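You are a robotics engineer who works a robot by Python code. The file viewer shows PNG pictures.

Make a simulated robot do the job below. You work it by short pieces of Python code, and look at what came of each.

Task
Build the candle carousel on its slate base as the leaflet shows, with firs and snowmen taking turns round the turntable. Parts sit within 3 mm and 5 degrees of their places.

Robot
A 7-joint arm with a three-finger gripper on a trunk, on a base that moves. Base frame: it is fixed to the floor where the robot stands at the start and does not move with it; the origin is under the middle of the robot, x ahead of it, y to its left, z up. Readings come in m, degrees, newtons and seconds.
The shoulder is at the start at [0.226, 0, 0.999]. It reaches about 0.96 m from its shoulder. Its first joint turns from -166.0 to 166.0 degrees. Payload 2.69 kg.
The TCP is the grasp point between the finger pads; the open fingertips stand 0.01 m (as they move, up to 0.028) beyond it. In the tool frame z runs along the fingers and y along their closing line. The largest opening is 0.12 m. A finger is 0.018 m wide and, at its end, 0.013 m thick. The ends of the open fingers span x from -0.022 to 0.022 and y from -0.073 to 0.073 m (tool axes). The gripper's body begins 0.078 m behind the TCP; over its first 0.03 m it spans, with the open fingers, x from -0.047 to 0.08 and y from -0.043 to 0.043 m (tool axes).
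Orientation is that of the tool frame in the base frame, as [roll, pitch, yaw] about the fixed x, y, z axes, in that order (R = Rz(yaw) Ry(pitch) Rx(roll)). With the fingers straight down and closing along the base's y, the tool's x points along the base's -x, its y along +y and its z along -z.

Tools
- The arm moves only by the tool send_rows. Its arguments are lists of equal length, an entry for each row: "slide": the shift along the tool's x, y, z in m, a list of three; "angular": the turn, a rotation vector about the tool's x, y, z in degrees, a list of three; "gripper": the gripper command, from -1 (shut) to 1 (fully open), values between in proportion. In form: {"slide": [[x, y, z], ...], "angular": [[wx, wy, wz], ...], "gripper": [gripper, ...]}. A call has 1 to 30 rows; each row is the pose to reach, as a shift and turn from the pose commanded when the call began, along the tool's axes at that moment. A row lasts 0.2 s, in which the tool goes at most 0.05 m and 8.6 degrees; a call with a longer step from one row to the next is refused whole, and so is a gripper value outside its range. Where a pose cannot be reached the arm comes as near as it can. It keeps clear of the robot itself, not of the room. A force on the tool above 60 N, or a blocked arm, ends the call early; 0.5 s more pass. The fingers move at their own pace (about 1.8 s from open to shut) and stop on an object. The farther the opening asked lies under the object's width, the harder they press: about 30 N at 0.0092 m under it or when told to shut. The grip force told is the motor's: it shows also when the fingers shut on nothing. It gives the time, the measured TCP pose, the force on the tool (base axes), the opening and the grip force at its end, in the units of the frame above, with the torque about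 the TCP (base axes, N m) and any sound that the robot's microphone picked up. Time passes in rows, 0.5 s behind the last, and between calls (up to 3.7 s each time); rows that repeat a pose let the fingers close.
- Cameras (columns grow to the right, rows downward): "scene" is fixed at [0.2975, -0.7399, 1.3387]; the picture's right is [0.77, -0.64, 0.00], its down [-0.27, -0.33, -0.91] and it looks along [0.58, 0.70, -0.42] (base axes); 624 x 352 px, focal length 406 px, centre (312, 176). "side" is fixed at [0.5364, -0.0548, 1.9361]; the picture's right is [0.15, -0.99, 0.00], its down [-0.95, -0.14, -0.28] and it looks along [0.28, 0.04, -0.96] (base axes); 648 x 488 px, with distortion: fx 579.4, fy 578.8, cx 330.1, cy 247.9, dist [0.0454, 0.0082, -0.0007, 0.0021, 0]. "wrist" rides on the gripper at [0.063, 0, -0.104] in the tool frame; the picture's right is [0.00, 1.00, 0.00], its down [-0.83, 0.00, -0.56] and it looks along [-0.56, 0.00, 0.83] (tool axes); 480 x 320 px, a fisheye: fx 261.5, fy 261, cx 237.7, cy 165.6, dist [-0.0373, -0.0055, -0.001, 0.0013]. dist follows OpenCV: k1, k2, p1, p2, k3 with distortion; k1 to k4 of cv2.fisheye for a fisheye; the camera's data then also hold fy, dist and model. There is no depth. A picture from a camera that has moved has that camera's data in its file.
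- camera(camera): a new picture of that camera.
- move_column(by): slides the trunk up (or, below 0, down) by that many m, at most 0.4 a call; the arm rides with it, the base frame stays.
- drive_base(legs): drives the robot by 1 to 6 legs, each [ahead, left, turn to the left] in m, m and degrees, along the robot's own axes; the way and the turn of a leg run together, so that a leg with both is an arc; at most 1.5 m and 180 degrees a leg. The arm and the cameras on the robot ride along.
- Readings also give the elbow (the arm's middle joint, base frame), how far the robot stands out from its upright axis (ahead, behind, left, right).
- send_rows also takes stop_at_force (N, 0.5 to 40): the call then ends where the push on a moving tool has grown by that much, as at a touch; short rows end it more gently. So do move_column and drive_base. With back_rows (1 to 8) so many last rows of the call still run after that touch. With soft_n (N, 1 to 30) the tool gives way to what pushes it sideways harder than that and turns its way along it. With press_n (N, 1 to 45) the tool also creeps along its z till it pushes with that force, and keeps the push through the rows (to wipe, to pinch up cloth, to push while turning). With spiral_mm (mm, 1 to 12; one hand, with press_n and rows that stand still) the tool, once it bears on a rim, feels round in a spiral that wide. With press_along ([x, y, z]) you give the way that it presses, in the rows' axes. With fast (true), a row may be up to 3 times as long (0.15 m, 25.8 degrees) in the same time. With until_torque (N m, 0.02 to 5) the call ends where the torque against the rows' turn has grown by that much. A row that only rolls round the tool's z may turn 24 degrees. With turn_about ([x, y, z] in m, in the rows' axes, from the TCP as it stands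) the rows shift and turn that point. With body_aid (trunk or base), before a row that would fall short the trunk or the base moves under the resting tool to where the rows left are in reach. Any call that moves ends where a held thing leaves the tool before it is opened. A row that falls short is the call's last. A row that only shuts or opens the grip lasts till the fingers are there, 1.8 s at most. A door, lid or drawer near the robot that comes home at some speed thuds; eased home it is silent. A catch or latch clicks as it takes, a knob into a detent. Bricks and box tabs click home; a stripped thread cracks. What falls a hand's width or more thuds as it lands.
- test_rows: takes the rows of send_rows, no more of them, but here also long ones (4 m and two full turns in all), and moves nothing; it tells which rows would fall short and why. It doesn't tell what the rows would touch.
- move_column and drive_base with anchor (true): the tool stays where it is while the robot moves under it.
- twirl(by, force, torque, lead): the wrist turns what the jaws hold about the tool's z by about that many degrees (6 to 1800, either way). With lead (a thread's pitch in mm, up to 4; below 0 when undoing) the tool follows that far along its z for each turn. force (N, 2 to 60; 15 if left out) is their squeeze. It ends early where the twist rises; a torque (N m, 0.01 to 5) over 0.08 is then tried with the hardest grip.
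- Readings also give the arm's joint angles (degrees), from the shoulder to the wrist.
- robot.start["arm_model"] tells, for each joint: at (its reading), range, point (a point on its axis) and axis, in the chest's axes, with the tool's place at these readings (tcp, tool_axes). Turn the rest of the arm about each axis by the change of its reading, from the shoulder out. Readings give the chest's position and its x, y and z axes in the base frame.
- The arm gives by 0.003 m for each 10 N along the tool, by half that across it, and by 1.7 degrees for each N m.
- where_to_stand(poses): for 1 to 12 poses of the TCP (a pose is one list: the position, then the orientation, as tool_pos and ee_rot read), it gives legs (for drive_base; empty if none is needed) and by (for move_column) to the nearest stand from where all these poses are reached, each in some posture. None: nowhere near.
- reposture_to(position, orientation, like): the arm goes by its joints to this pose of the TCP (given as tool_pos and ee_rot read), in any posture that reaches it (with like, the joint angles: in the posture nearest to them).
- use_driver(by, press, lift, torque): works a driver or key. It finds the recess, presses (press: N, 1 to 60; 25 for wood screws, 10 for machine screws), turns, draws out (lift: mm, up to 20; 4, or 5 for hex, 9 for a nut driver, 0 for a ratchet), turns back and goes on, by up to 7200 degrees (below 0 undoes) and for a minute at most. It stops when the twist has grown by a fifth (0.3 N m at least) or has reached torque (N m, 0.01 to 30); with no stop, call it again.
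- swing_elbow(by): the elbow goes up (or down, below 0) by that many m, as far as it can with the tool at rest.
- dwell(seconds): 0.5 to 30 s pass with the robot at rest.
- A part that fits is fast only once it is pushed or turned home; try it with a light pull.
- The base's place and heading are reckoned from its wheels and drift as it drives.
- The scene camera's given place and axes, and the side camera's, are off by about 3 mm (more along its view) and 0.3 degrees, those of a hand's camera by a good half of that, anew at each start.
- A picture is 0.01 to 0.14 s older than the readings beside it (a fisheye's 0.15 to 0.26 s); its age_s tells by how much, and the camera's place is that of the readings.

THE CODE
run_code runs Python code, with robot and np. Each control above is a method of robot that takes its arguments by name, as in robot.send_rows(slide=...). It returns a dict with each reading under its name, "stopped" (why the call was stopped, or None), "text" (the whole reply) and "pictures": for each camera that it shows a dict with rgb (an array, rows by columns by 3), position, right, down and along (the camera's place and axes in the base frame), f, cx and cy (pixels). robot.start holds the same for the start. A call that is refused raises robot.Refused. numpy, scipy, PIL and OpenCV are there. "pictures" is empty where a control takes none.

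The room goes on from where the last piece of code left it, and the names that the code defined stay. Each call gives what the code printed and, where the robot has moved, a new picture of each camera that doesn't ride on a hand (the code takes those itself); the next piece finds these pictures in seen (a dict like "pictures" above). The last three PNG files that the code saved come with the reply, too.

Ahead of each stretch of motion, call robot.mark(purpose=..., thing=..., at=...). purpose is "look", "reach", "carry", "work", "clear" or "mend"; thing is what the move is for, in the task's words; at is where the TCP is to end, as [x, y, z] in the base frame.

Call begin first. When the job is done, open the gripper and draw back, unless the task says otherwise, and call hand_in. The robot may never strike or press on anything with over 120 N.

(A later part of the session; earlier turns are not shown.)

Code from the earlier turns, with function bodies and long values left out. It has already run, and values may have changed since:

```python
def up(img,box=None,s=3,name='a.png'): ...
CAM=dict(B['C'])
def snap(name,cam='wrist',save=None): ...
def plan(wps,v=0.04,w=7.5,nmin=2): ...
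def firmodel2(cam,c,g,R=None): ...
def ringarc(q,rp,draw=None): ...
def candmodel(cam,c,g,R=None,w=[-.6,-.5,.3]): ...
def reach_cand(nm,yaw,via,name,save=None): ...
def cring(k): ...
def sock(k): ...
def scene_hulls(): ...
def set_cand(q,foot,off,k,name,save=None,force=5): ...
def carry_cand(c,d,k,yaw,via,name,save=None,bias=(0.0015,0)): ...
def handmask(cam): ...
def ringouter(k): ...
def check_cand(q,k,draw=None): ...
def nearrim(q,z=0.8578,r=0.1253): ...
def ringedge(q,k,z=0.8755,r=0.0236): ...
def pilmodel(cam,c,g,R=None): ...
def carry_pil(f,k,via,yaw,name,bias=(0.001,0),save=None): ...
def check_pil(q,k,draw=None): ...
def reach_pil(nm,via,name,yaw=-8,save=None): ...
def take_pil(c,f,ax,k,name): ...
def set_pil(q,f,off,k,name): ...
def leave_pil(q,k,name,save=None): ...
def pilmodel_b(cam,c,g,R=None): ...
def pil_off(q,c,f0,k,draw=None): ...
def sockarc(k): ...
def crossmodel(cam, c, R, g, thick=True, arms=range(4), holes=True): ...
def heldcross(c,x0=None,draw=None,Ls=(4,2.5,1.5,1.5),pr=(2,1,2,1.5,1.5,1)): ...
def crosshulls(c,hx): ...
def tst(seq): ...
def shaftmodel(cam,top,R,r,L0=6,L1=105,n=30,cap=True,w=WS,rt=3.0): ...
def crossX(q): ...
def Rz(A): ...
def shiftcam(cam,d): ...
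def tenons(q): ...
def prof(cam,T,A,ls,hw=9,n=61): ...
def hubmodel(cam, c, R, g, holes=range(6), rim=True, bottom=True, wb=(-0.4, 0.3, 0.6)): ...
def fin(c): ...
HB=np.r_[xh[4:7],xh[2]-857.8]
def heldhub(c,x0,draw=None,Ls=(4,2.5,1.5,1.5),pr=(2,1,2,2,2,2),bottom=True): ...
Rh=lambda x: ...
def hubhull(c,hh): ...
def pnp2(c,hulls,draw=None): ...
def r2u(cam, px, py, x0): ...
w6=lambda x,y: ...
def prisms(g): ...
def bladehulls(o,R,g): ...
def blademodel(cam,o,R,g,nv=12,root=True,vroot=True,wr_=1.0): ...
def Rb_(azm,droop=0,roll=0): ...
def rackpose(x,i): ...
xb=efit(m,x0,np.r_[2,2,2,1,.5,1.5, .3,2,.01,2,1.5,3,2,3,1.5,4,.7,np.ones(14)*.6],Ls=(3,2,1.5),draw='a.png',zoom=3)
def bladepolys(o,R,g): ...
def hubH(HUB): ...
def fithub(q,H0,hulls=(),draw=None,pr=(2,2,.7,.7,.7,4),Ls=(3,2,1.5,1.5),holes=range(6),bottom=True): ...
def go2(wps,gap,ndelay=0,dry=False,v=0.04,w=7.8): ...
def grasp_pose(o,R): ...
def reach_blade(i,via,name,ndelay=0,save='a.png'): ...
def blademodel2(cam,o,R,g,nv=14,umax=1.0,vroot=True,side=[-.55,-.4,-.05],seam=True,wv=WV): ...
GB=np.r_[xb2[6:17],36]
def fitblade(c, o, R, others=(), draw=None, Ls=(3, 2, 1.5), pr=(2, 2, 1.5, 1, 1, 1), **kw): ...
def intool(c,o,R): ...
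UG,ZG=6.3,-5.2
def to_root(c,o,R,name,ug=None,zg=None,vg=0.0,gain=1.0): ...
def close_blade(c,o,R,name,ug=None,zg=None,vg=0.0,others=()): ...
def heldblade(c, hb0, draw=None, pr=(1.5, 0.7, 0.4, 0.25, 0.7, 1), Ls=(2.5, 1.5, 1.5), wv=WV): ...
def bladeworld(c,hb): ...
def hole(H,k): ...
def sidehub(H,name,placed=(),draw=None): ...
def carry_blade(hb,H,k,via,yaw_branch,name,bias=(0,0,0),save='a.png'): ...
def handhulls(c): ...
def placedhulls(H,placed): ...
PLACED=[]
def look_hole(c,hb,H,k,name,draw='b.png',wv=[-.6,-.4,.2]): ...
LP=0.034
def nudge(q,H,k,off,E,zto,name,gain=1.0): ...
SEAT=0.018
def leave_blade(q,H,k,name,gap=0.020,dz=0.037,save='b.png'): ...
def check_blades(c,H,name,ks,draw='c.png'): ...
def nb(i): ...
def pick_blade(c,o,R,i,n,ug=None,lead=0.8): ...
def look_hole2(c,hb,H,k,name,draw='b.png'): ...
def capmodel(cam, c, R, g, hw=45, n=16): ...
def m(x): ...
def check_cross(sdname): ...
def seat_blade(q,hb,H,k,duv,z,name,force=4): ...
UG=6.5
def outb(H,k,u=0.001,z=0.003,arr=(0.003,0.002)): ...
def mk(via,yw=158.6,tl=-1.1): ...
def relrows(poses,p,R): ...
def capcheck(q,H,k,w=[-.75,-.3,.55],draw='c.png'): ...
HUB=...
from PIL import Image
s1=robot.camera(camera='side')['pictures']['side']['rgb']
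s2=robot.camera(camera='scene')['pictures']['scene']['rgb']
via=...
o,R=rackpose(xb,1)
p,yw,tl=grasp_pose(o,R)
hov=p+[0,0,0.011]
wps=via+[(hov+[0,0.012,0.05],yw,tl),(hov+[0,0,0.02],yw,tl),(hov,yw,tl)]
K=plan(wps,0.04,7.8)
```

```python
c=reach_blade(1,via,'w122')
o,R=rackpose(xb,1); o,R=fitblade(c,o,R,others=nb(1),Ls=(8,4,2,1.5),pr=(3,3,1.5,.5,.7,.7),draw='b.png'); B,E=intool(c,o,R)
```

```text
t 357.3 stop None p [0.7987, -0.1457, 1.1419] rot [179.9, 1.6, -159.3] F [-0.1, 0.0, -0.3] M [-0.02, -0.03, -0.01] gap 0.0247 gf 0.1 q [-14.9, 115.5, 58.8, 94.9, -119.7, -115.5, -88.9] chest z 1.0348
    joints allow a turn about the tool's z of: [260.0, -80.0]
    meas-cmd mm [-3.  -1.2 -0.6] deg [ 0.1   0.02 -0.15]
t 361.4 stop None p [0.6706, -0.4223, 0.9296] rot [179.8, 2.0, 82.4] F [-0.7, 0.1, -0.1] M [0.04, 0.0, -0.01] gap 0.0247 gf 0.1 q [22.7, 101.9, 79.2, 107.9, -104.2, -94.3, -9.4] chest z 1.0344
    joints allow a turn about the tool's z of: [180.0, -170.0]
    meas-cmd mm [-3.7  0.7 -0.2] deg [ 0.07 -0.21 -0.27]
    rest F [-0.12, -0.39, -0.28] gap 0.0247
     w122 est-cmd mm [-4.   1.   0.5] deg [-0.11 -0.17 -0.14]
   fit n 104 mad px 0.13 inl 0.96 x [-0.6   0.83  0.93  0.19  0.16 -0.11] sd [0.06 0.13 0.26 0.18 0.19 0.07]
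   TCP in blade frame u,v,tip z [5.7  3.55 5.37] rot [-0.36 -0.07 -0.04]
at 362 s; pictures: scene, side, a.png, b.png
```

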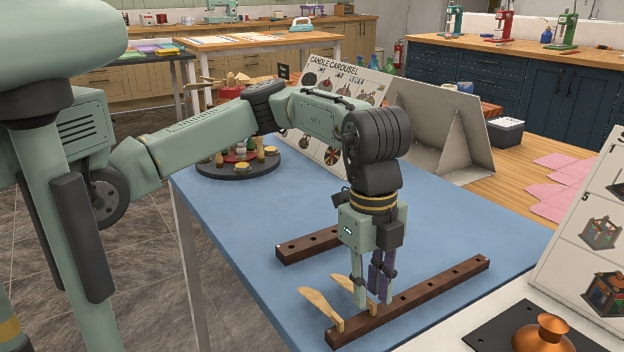

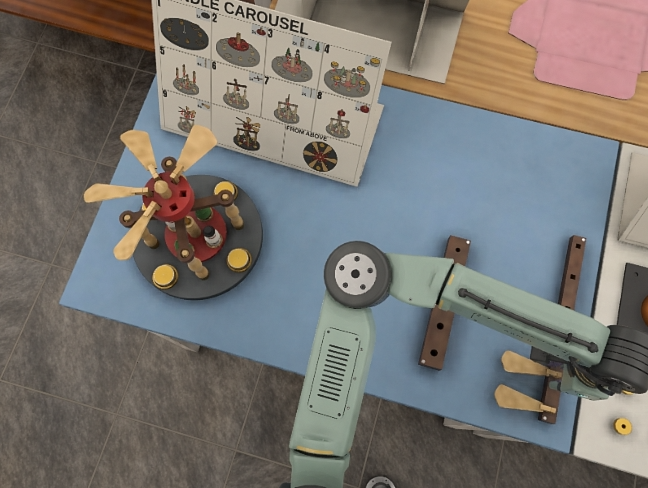

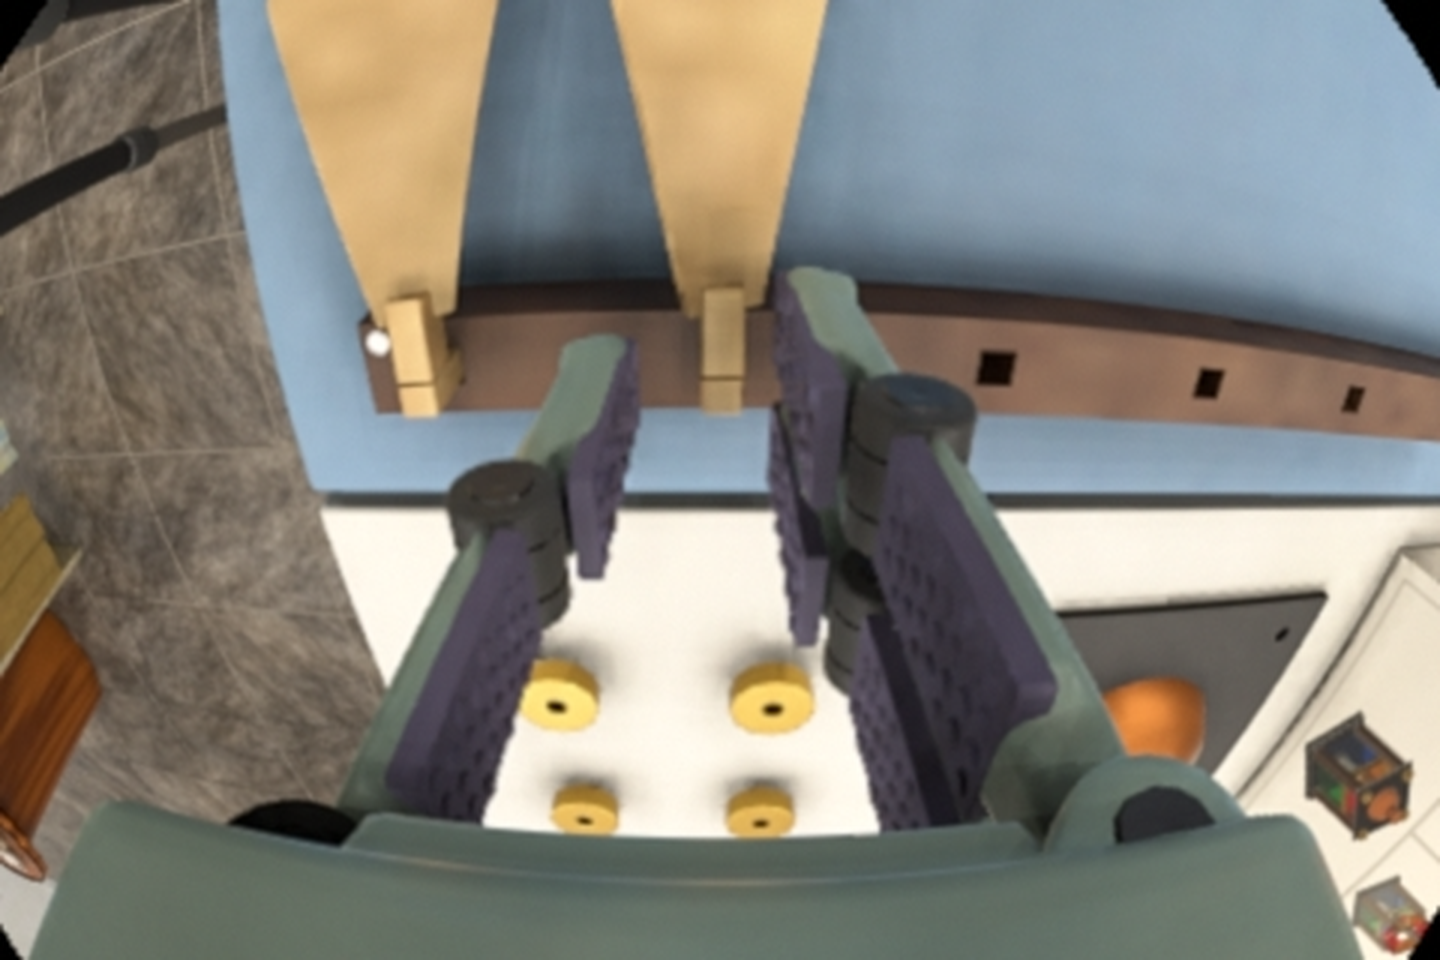

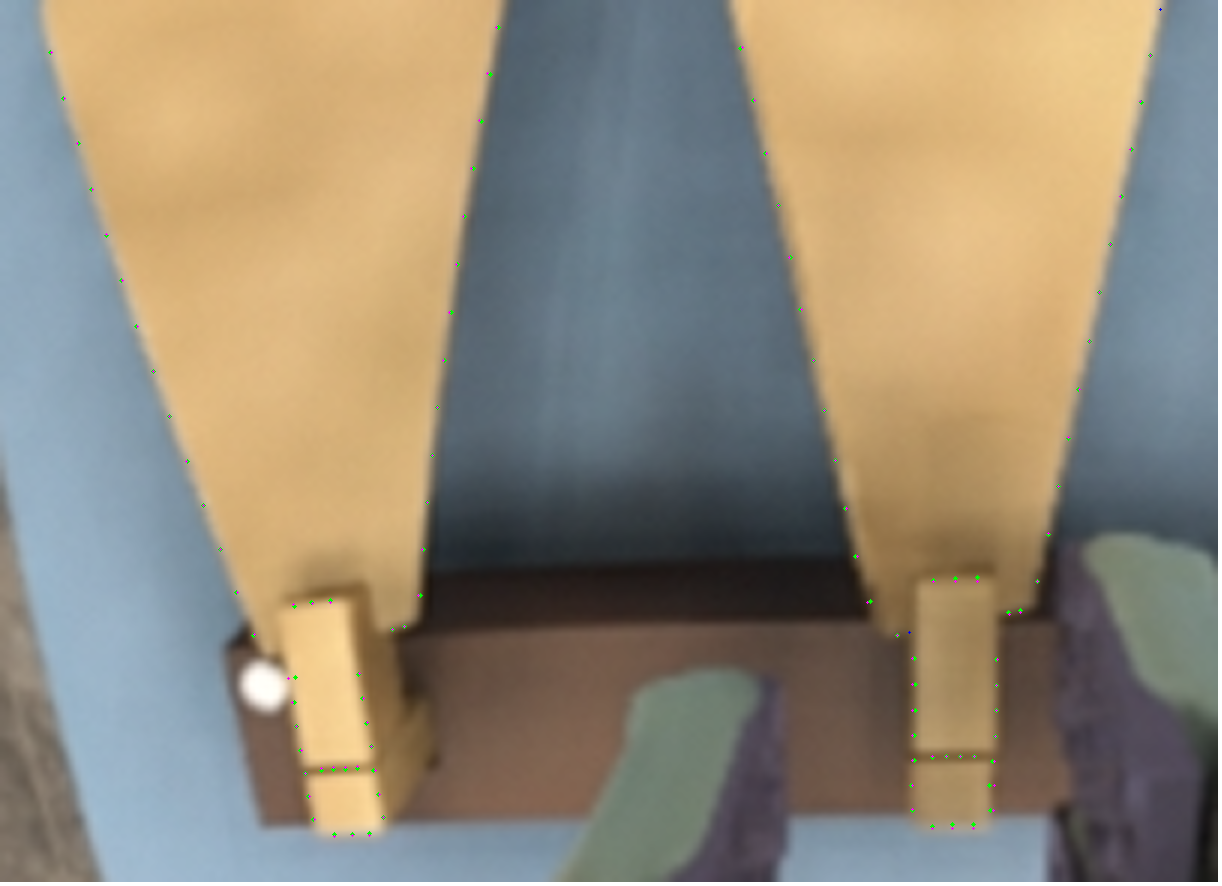

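```python
c,hb=pick_blade(c,o,R,1,123,lead=0.2); print(np.round(hb,2))
```

```text
TCP in blade frame u,v,tip z [5.7  3.55 5.37] rot [-0.36 -0.07 -0.04]
   TCP in blade frame u,v,tip z [5.7  3.55 5.37] rot [-0.36 -0.07 -0.04]
t 363.0 stop None p [0.676, -0.4223, 0.9189] rot [179.9, 2.1, 82.5] F [0.5, -0.1, -0.5] M [-0.01, 0.0, -0.02] gap 0.0247 gf 0.1 q [22.5, 100.9, 80.2, 107.9, -102.9, -93.8, -8.9] chest z 1.0344
    joints allow a turn about the tool's z of: [180.0, -170.0]
    meas-cmd mm [ 2.2 -0.3 -0.8] deg [-0.02 -0.1  -0.21]
    rest F [-0.09, -0.01, -0.18] gap 0.0247
     w123 est-cmd mm [ 0.6  0.4 -1. ] deg [-0.1  -0.15 -0.14]
   fit n 103 mad px 0.14 inl 0.95 x [-0.43  0.75 -0.58 -0.05  0.02 -0.  ] sd [0.06 0.13 0.24 0.16 0.16 0.07]
   TCP in blade frame u,v,tip z [ 6.5  -1.13 -5.57] rot [-0.29 -0.1   0.  ]
   TCP in blade frame u,v,tip z [ 6.5  -1.13 -5.57] rot [-0.29 -0.1   0.  ]
t 365.1 stop None p [0.6745, -0.4225, 0.9204] rot [179.9, 2.2, 82.6] F [0.4, -0.3, 0.1] M [0.0, 0.0, 0.01] gap 0.008 gf 29.5 q [22.5, 101.0, 80.0, 108.0, -103.0, -93.8, -9.1] chest z 1.0344
    mean force: [0.09, -0.03, -0.04] | joints allow a turn about the tool's z of: [180.0, -170.0]
    meas-cmd mm [ 1.2 -1.1  1.2] deg [-0.12 -0.09 -0.11]
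     w124 est-cmd mm [ 1.1 -1.5  0.1] deg [-0.06 -0.15 -0.03]
   fit n 31 mad px 0.08 inl 0.87 x [ 1.37 -0.98 -0.18  0.34 -0.63  0.05] sd [0.14 0.28 0.46 0.64 0.67 0.13]
   TCP in blade frame u,v,tip z [ 6.23  0.33 -4.98] rot [-0.63  0.5   0.06]
   TCP in blade frame u,v,tip z [ 6.23  0.33 -4.98] rot [-0.63  0.5   0.06]
   fit n 27 mad px 0.1 inl 1.0 x [ -5.8    0.01 -23.08  -0.03   0.01  -0.04] sd [0.17 0.11 0.24 0.14 0.18 0.12]
[ -5.8    0.01 -23.08  -0.03   0.01  -0.04]
at 365 s; pictures: scene, side, b.png, a.png
```

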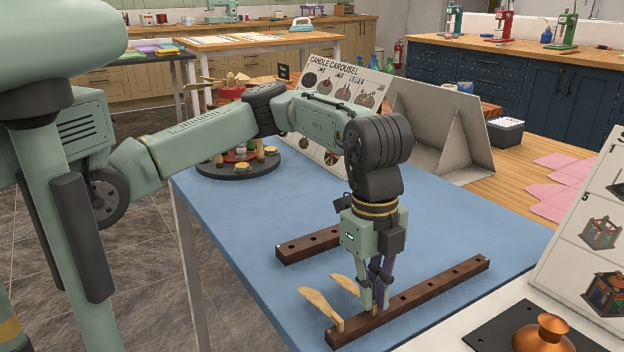

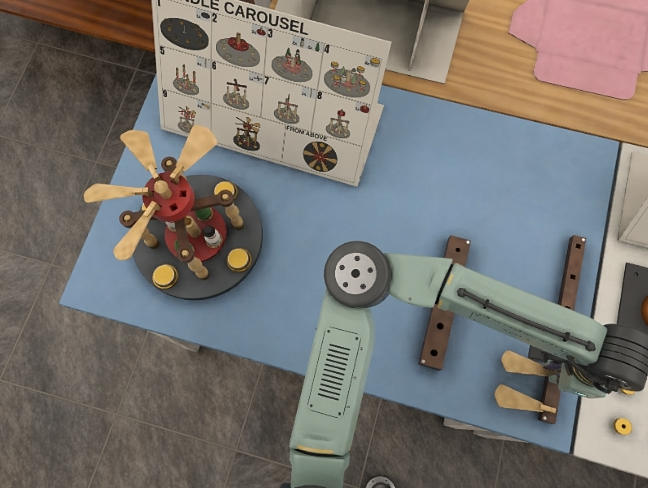

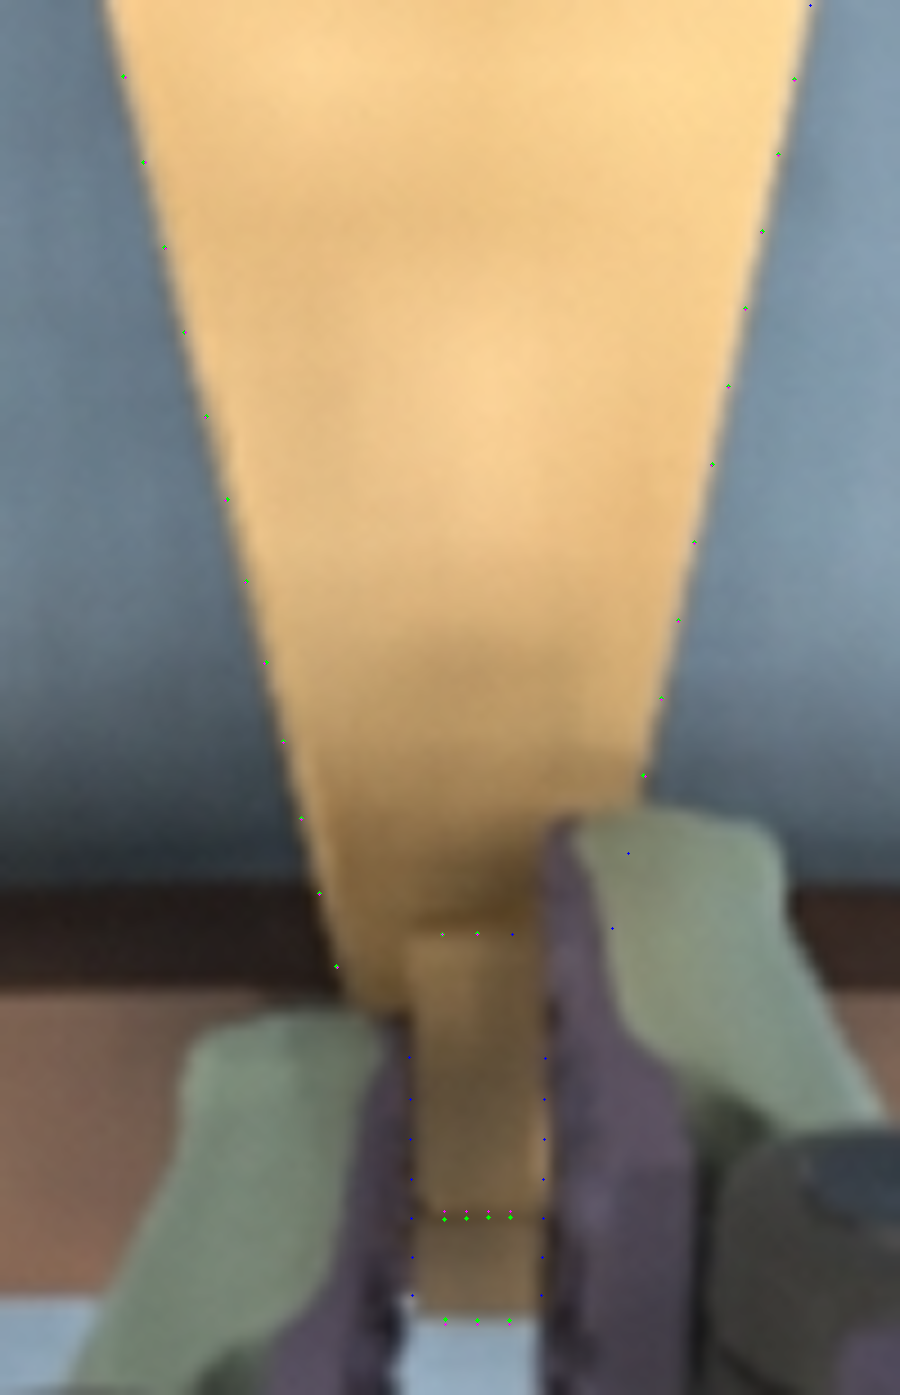

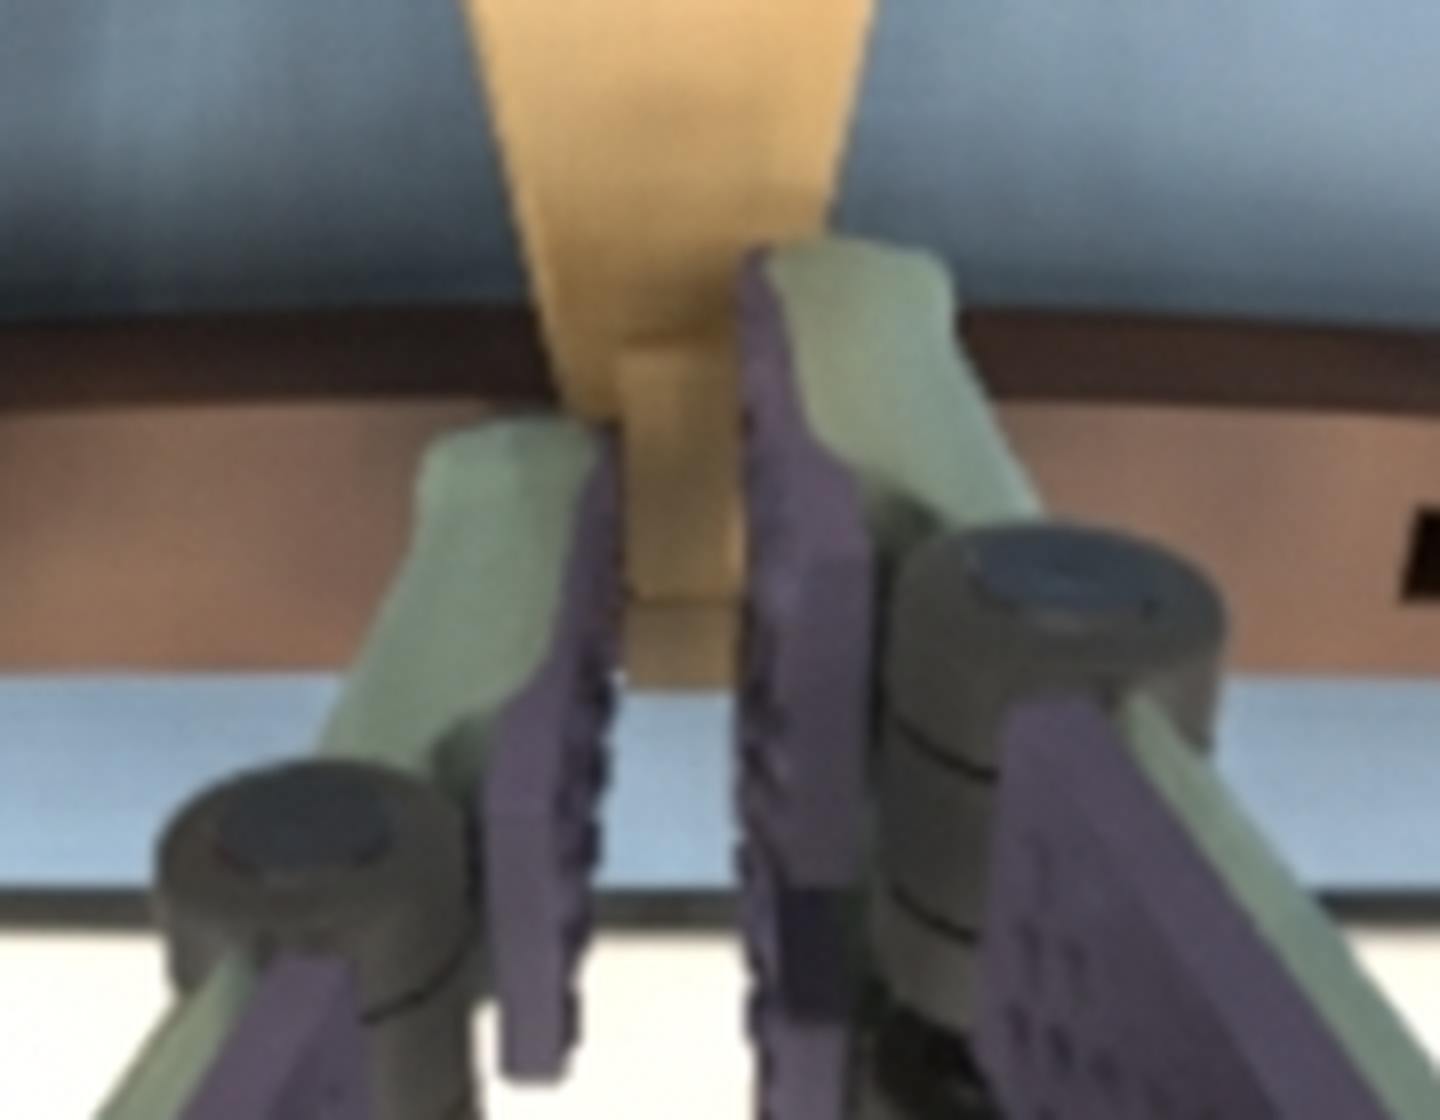

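```python
hb=heldblade(c,hb,pr=(1,.7,.25,.3,1.0,1),Ls=(2.5,1.5,1.5)); Hs=sidehub(HUB,'sd10',PLACED); print(np.round(hb,2),np.round(Hs,2),np.round(HUB,2))
```

```text
fit n 27 mad px 0.05 inl 1.0 x [ -5.8    0.01 -23.15   0.02  -0.36  -0.06] sd [0.16 0.11 0.24 0.28 0.41 0.12]
   fit n 63 mad px 0.08 inl 1.0 x [ 836.07  258.25 1083.34   -2.25   -0.67   38.8 ] sd [0.15 0.12 0.1  0.1  0.1  0.44]
[ -5.8    0.01 -23.15   0.02  -0.36  -0.06] [ 836.07  258.25 1083.34   -2.25   -0.67   38.8 ] [ 836.15  258.3  1083.35   -2.23   -0.69   38.67]
at 365 s; pictures: none, as the robot has not moved
```

```python
HUB=np.r_[Hs[:2],HUB[2:5],Hs[5]]
c=carry_blade(hb,HUB,4,[(np.array([0.695,-0.36,1.03]),-75),(np.array([0.79,-0.12,1.145]),10),(np.array([0.835,0.11,1.16]),85)],99,'w125',bias=outb(HUB,4,arr=(0.0045,0.001)))
q,H,off,E=look_hole2(c,hb,HUB,4,'w125'); s=capcheck(q,H,4)
```

```text
[0.8366 0.2246 1.1486] 98.85890474342654 -0.3559639946538798 31
t 368.6 stop None p [0.7828, -0.1443, 1.1402] rot [180.0, 0.5, -178.5] F [-0.6, -0.1, 0.4] M [0.01, -0.01, 0.02] gap 0.008 gf 29.4 q [-20.9, 121.9, 62.4, 97.5, -127.0, -108.5, -66.7] chest z 1.035
    joints allow a turn about the tool's z of: [240.0, -100.0]
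    meas-cmd mm [-0.   0.3 -0.9] deg [ 0.   -0.14 -0.08]
t 372.1 stop None p [0.8366, 0.2247, 1.1489] rot [179.8, 0.5, -81.4] F [-0.1, -0.2, 0.0] M [0.03, -0.02, 0.0] gap 0.008 gf 30.3 q [-47.1, 120.0, 72.7, 70.7, -114.5, -114.4, -106.6] chest z 1.0339
    joints allow a turn about the tool's z of: [280.0, -60.0]
    meas-cmd mm [-0.   0.1  0.3] deg [ 0.11  0.22 -0.26]
    rest F [0.53, 0.46, -0.65] gap 0.008
     w125 est-cmd mm [-0.4  0.5  0.7] deg [ 0.21  0.1  -0.18]
   fit n 22 mad px 0.15 inl 0.95 x [ -5.82   0.   -23.12  -0.05  -0.45  -0.02] sd [0.15 0.13 0.15 0.14 0.19 0.14]
   fit n 69 mad px 0.17 inl 0.99 x [ 1.27  0.53  0.3  -0.12  0.13  0.03] sd [0.22 0.21 0.2  0.06 0.05 0.05]
   true-cmd mm [0.85 1.02 0.96]
   fit n 31 mad px 0.05 inl 1.0 x [ 836.18  258.32 1083.37   -2.24   -0.67   38.4     0.56   -0.14   -0.03] sd [0.2  0.18 0.2  0.2  0.2  0.57 0.26 0.39 0.36]
   hub off [0.05 1.8 ] phase 38.4 | peg off u,v,z [ 0.93 -3.15  7.95] rot [-0.53  2.43  0.26] root above hub 41.91
   cap shift u,v [0.29 0.84]
at 373 s; pictures: scene, side, a.png, b.png, c.png
```

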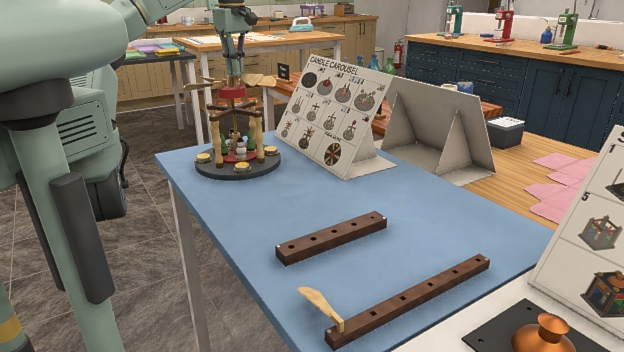

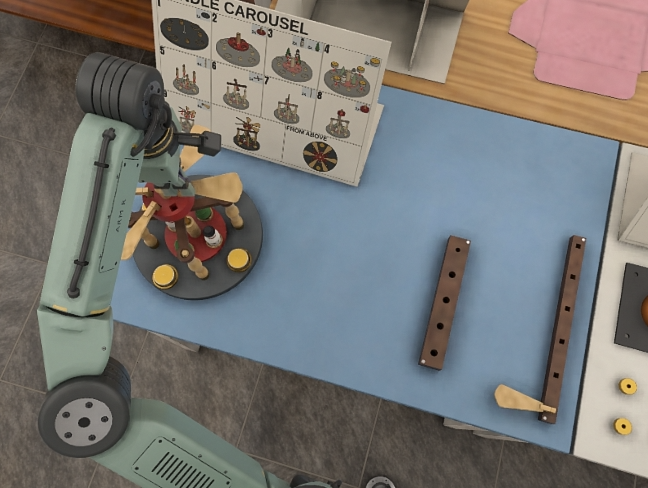

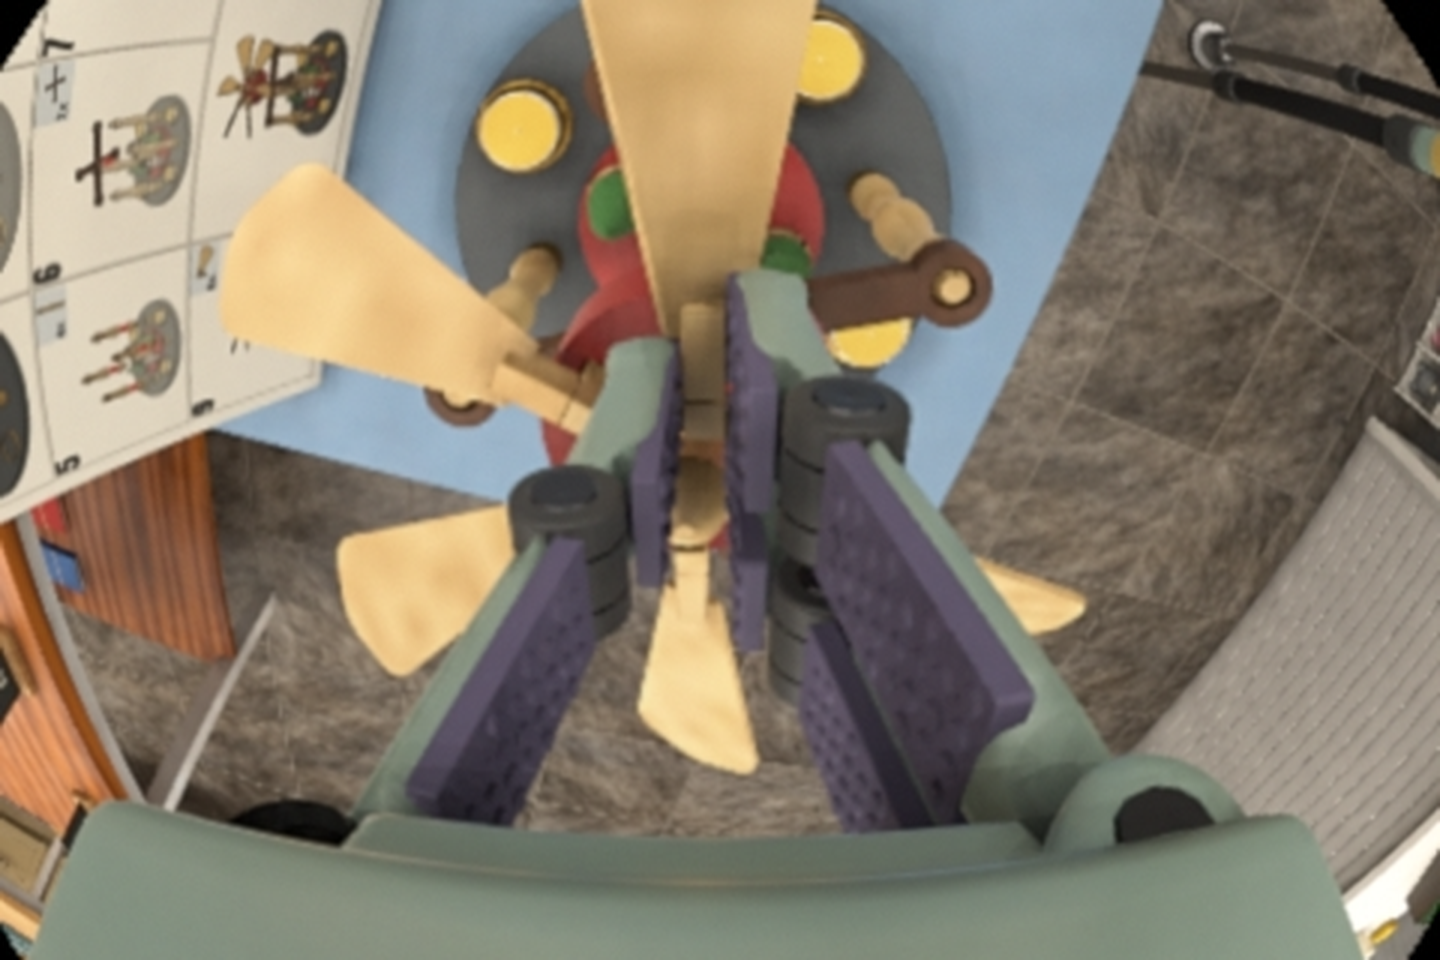

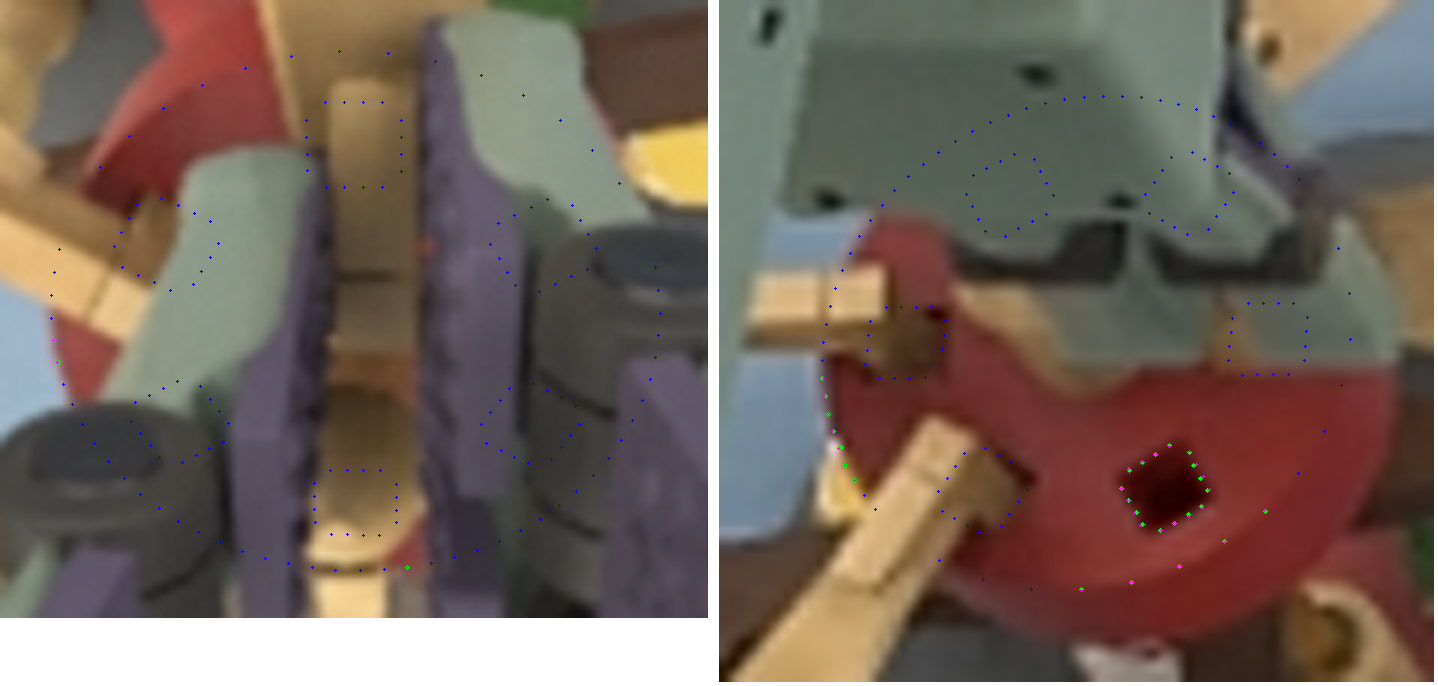

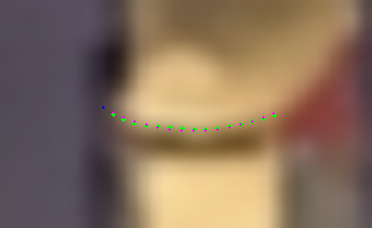

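```python
c=nudge(q,H,4,off-np.r_[s*0.3,0],E*0.6,2.0,'w126',gain=0.85); q,H,off,E=look_hole2(c,hb,H,4,'w126'); s=capcheck(q,H,4)
```

```text
t 373.8 stop None p [0.8407, 0.2256, 1.1421] rot [179.9, 0.6, -81.4] F [-0.9, -0.2, 0.1] M [0.01, -0.02, 0.02] gap 0.008 gf 29.8 q [-46.7, 119.4, 73.1, 70.7, -113.9, -113.9, -106.6] chest z 1.0339
    joints allow a turn about the tool's z of: [280.0, -60.0]
    meas-cmd mm [-0.2 -0.8 -1.4] deg [ 0.23  0.14 -0.1 ]
    rest F [0.22, 0.34, -0.59] gap 0.008
     w126 est-cmd mm [-0.3  0.7 -1.1] deg [ 0.17  0.08 -0.04]
   fit n 23 mad px 0.11 inl 0.96 x [ -5.77  -0.05 -23.12  -0.06  -0.47   0.05] sd [0.13 0.12 0.15 0.14 0.19 0.14]
   fit n 67 mad px 0.14 inl 0.97 x [ 0.93 -0.37  0.37 -0.09  0.15  0.06] sd [0.21 0.2  0.19 0.06 0.05 0.05]
   true-cmd mm [ 0.65  0.37 -0.75]
   fit n 29 mad px 0.05 inl 1.0 x [ 836.18  258.29 1083.37   -2.25   -0.65   38.34    0.41    0.08    0.05] sd [0.2  0.18 0.2  0.2  0.2  0.57 0.31 0.59 0.4 ]
   hub off [0.05 1.77] phase 38.34 | peg off u,v,z [-0.13  0.89  1.3 ] rot [-0.51  2.43  0.32] root above hub 35.26
   cap shift u,v [0.   0.68]
at 374 s; pictures: scene, side, b.png, c.png
```

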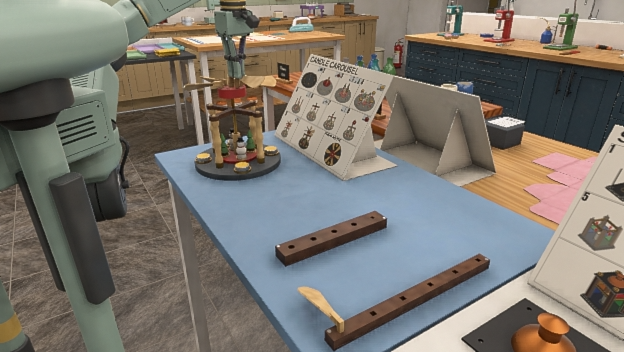

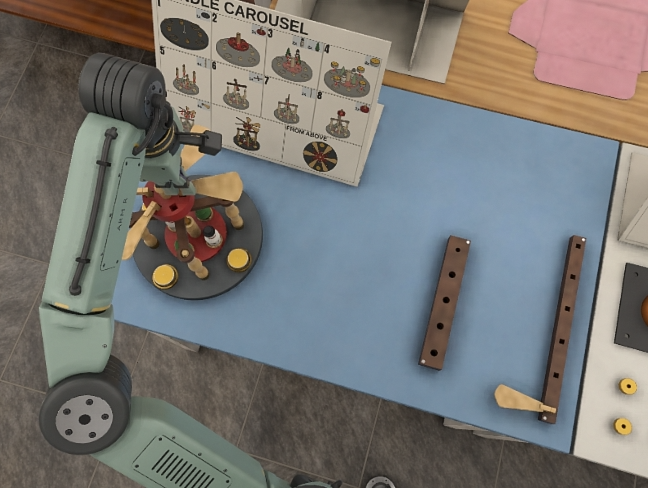

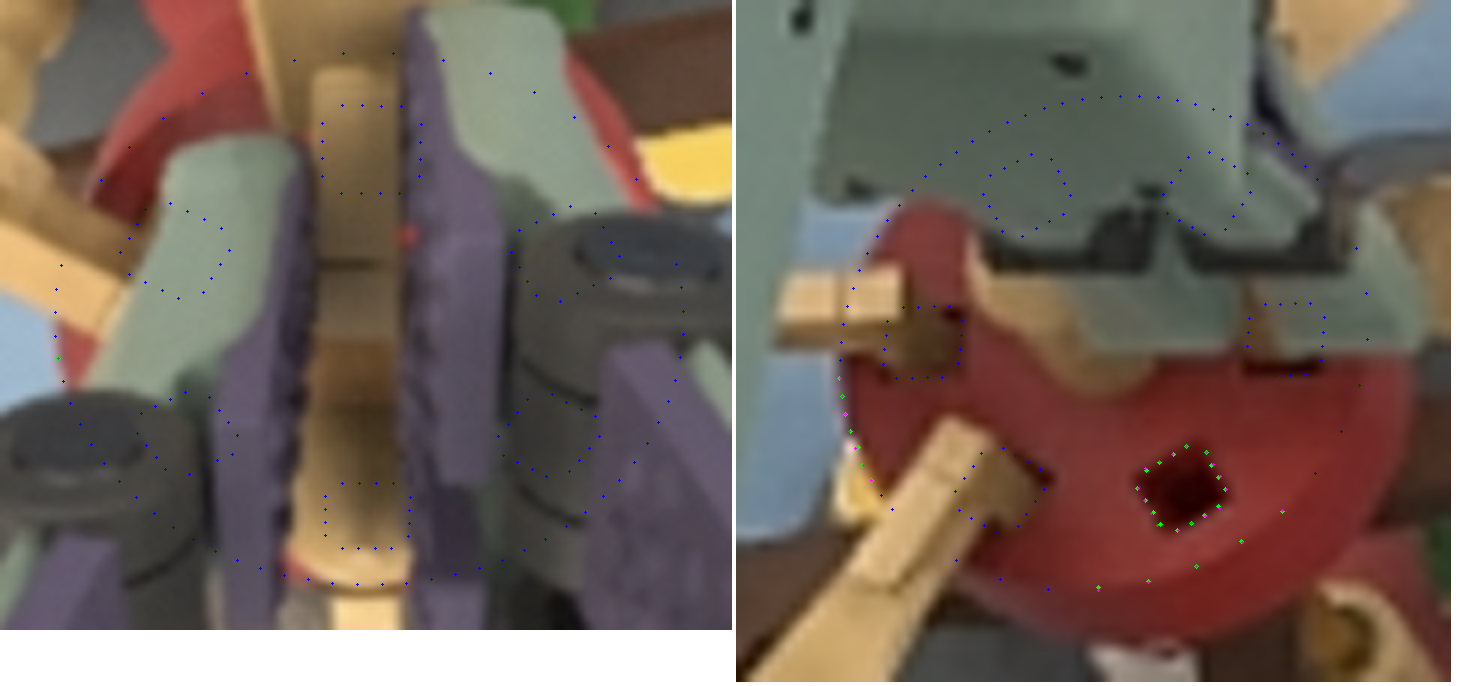

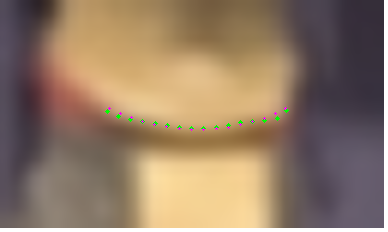

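```python
ok,q,H,off=seat_blade(q,hb,H,4,(0.25,-0.1),off[2],'w127'); print(ok)
```

```text
t 377.6 stop stopped in row 13: the force on the tool changed by as much as was asked; the commanded pose now lies on the row's line, as far along as the tool got p [0.8401, 0.2266, 1.1248] rot [179.9, 0.6, -81.4] F [-0.1, -1.0, 2.1] M [0.03, 0.01, 0.03] gap 0.008 gf 29.7 q [-47.7, 117.7, 73.0, 73.8, -113.2, -112.5, -107.9] chest z 1.0339
    joints allow a turn about the tool's z of: [280.0, -60.0] | stopped in row 13: the force on the tool changed by as much as was asked; the commanded pose now lies on the row's line, as far along as the tool got
    meas-cmd mm [-1.8  0.   3.3] deg [ 0.23  0.14 -0.1 ]
    rest F [-0.29, -0.31, 1.12] gap 0.008
     w127 est-cmd mm [-1.9  0.2 -0.2] deg [ 0.21  0.15 -0.02]
   fit n 24 mad px 0.11 inl 0.92 x [ -5.86  -0.02 -23.13  -0.02  -0.4    0.04] sd [0.13 0.13 0.15 0.14 0.19 0.14]
   fit n 61 mad px 0.12 inl 0.95 x [ 2.01 -0.82  0.23 -0.1   0.16 -0.03] sd [0.22 0.19 0.21 0.06 0.05 0.06]
   true-cmd mm [ 0.13 -0.6   0.01]
   fit n 26 mad px 0.09 inl 1.0 x [ 836.06  258.32 1083.37   -2.23   -0.65   38.73    0.      0.      0.  ] sd [0.22 0.2  0.2  0.2  0.2  0.6  0.6  0.6  0.4 ]
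   hub off [-0.07  1.79] phase 38.73 | peg off u,v,z [  0.     0.59 -16.72] rot [-0.59  2.46 -0.13] root above hub 17.24
True
at 378 s; pictures: scene, side
```

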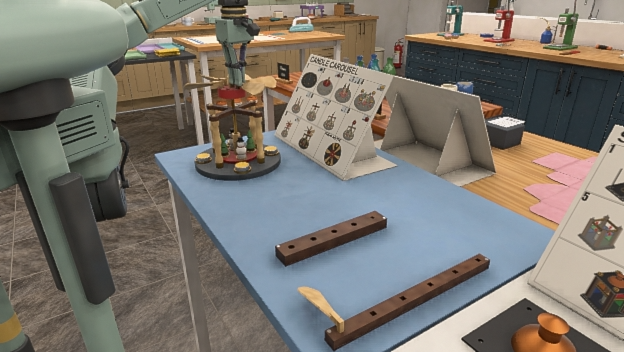

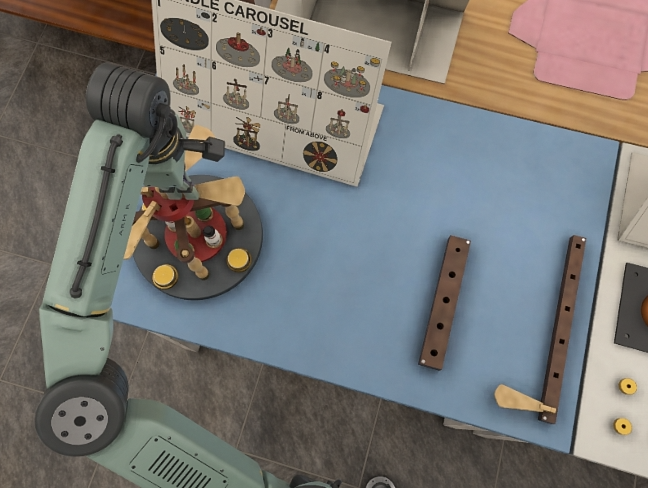

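```python
up(q['rgb'],(140,60,340,220),7,'a.png')
sd=CAM['sw127']; up(sd['rgb'],(120,150,250,240),11,'b.png')
sc=snap('sc127','scene'); up(sc['rgb'],(190,20,290,120),12,'c.png')
```

```text
at 378 s; pictures: a.png, b.png, c.png
```

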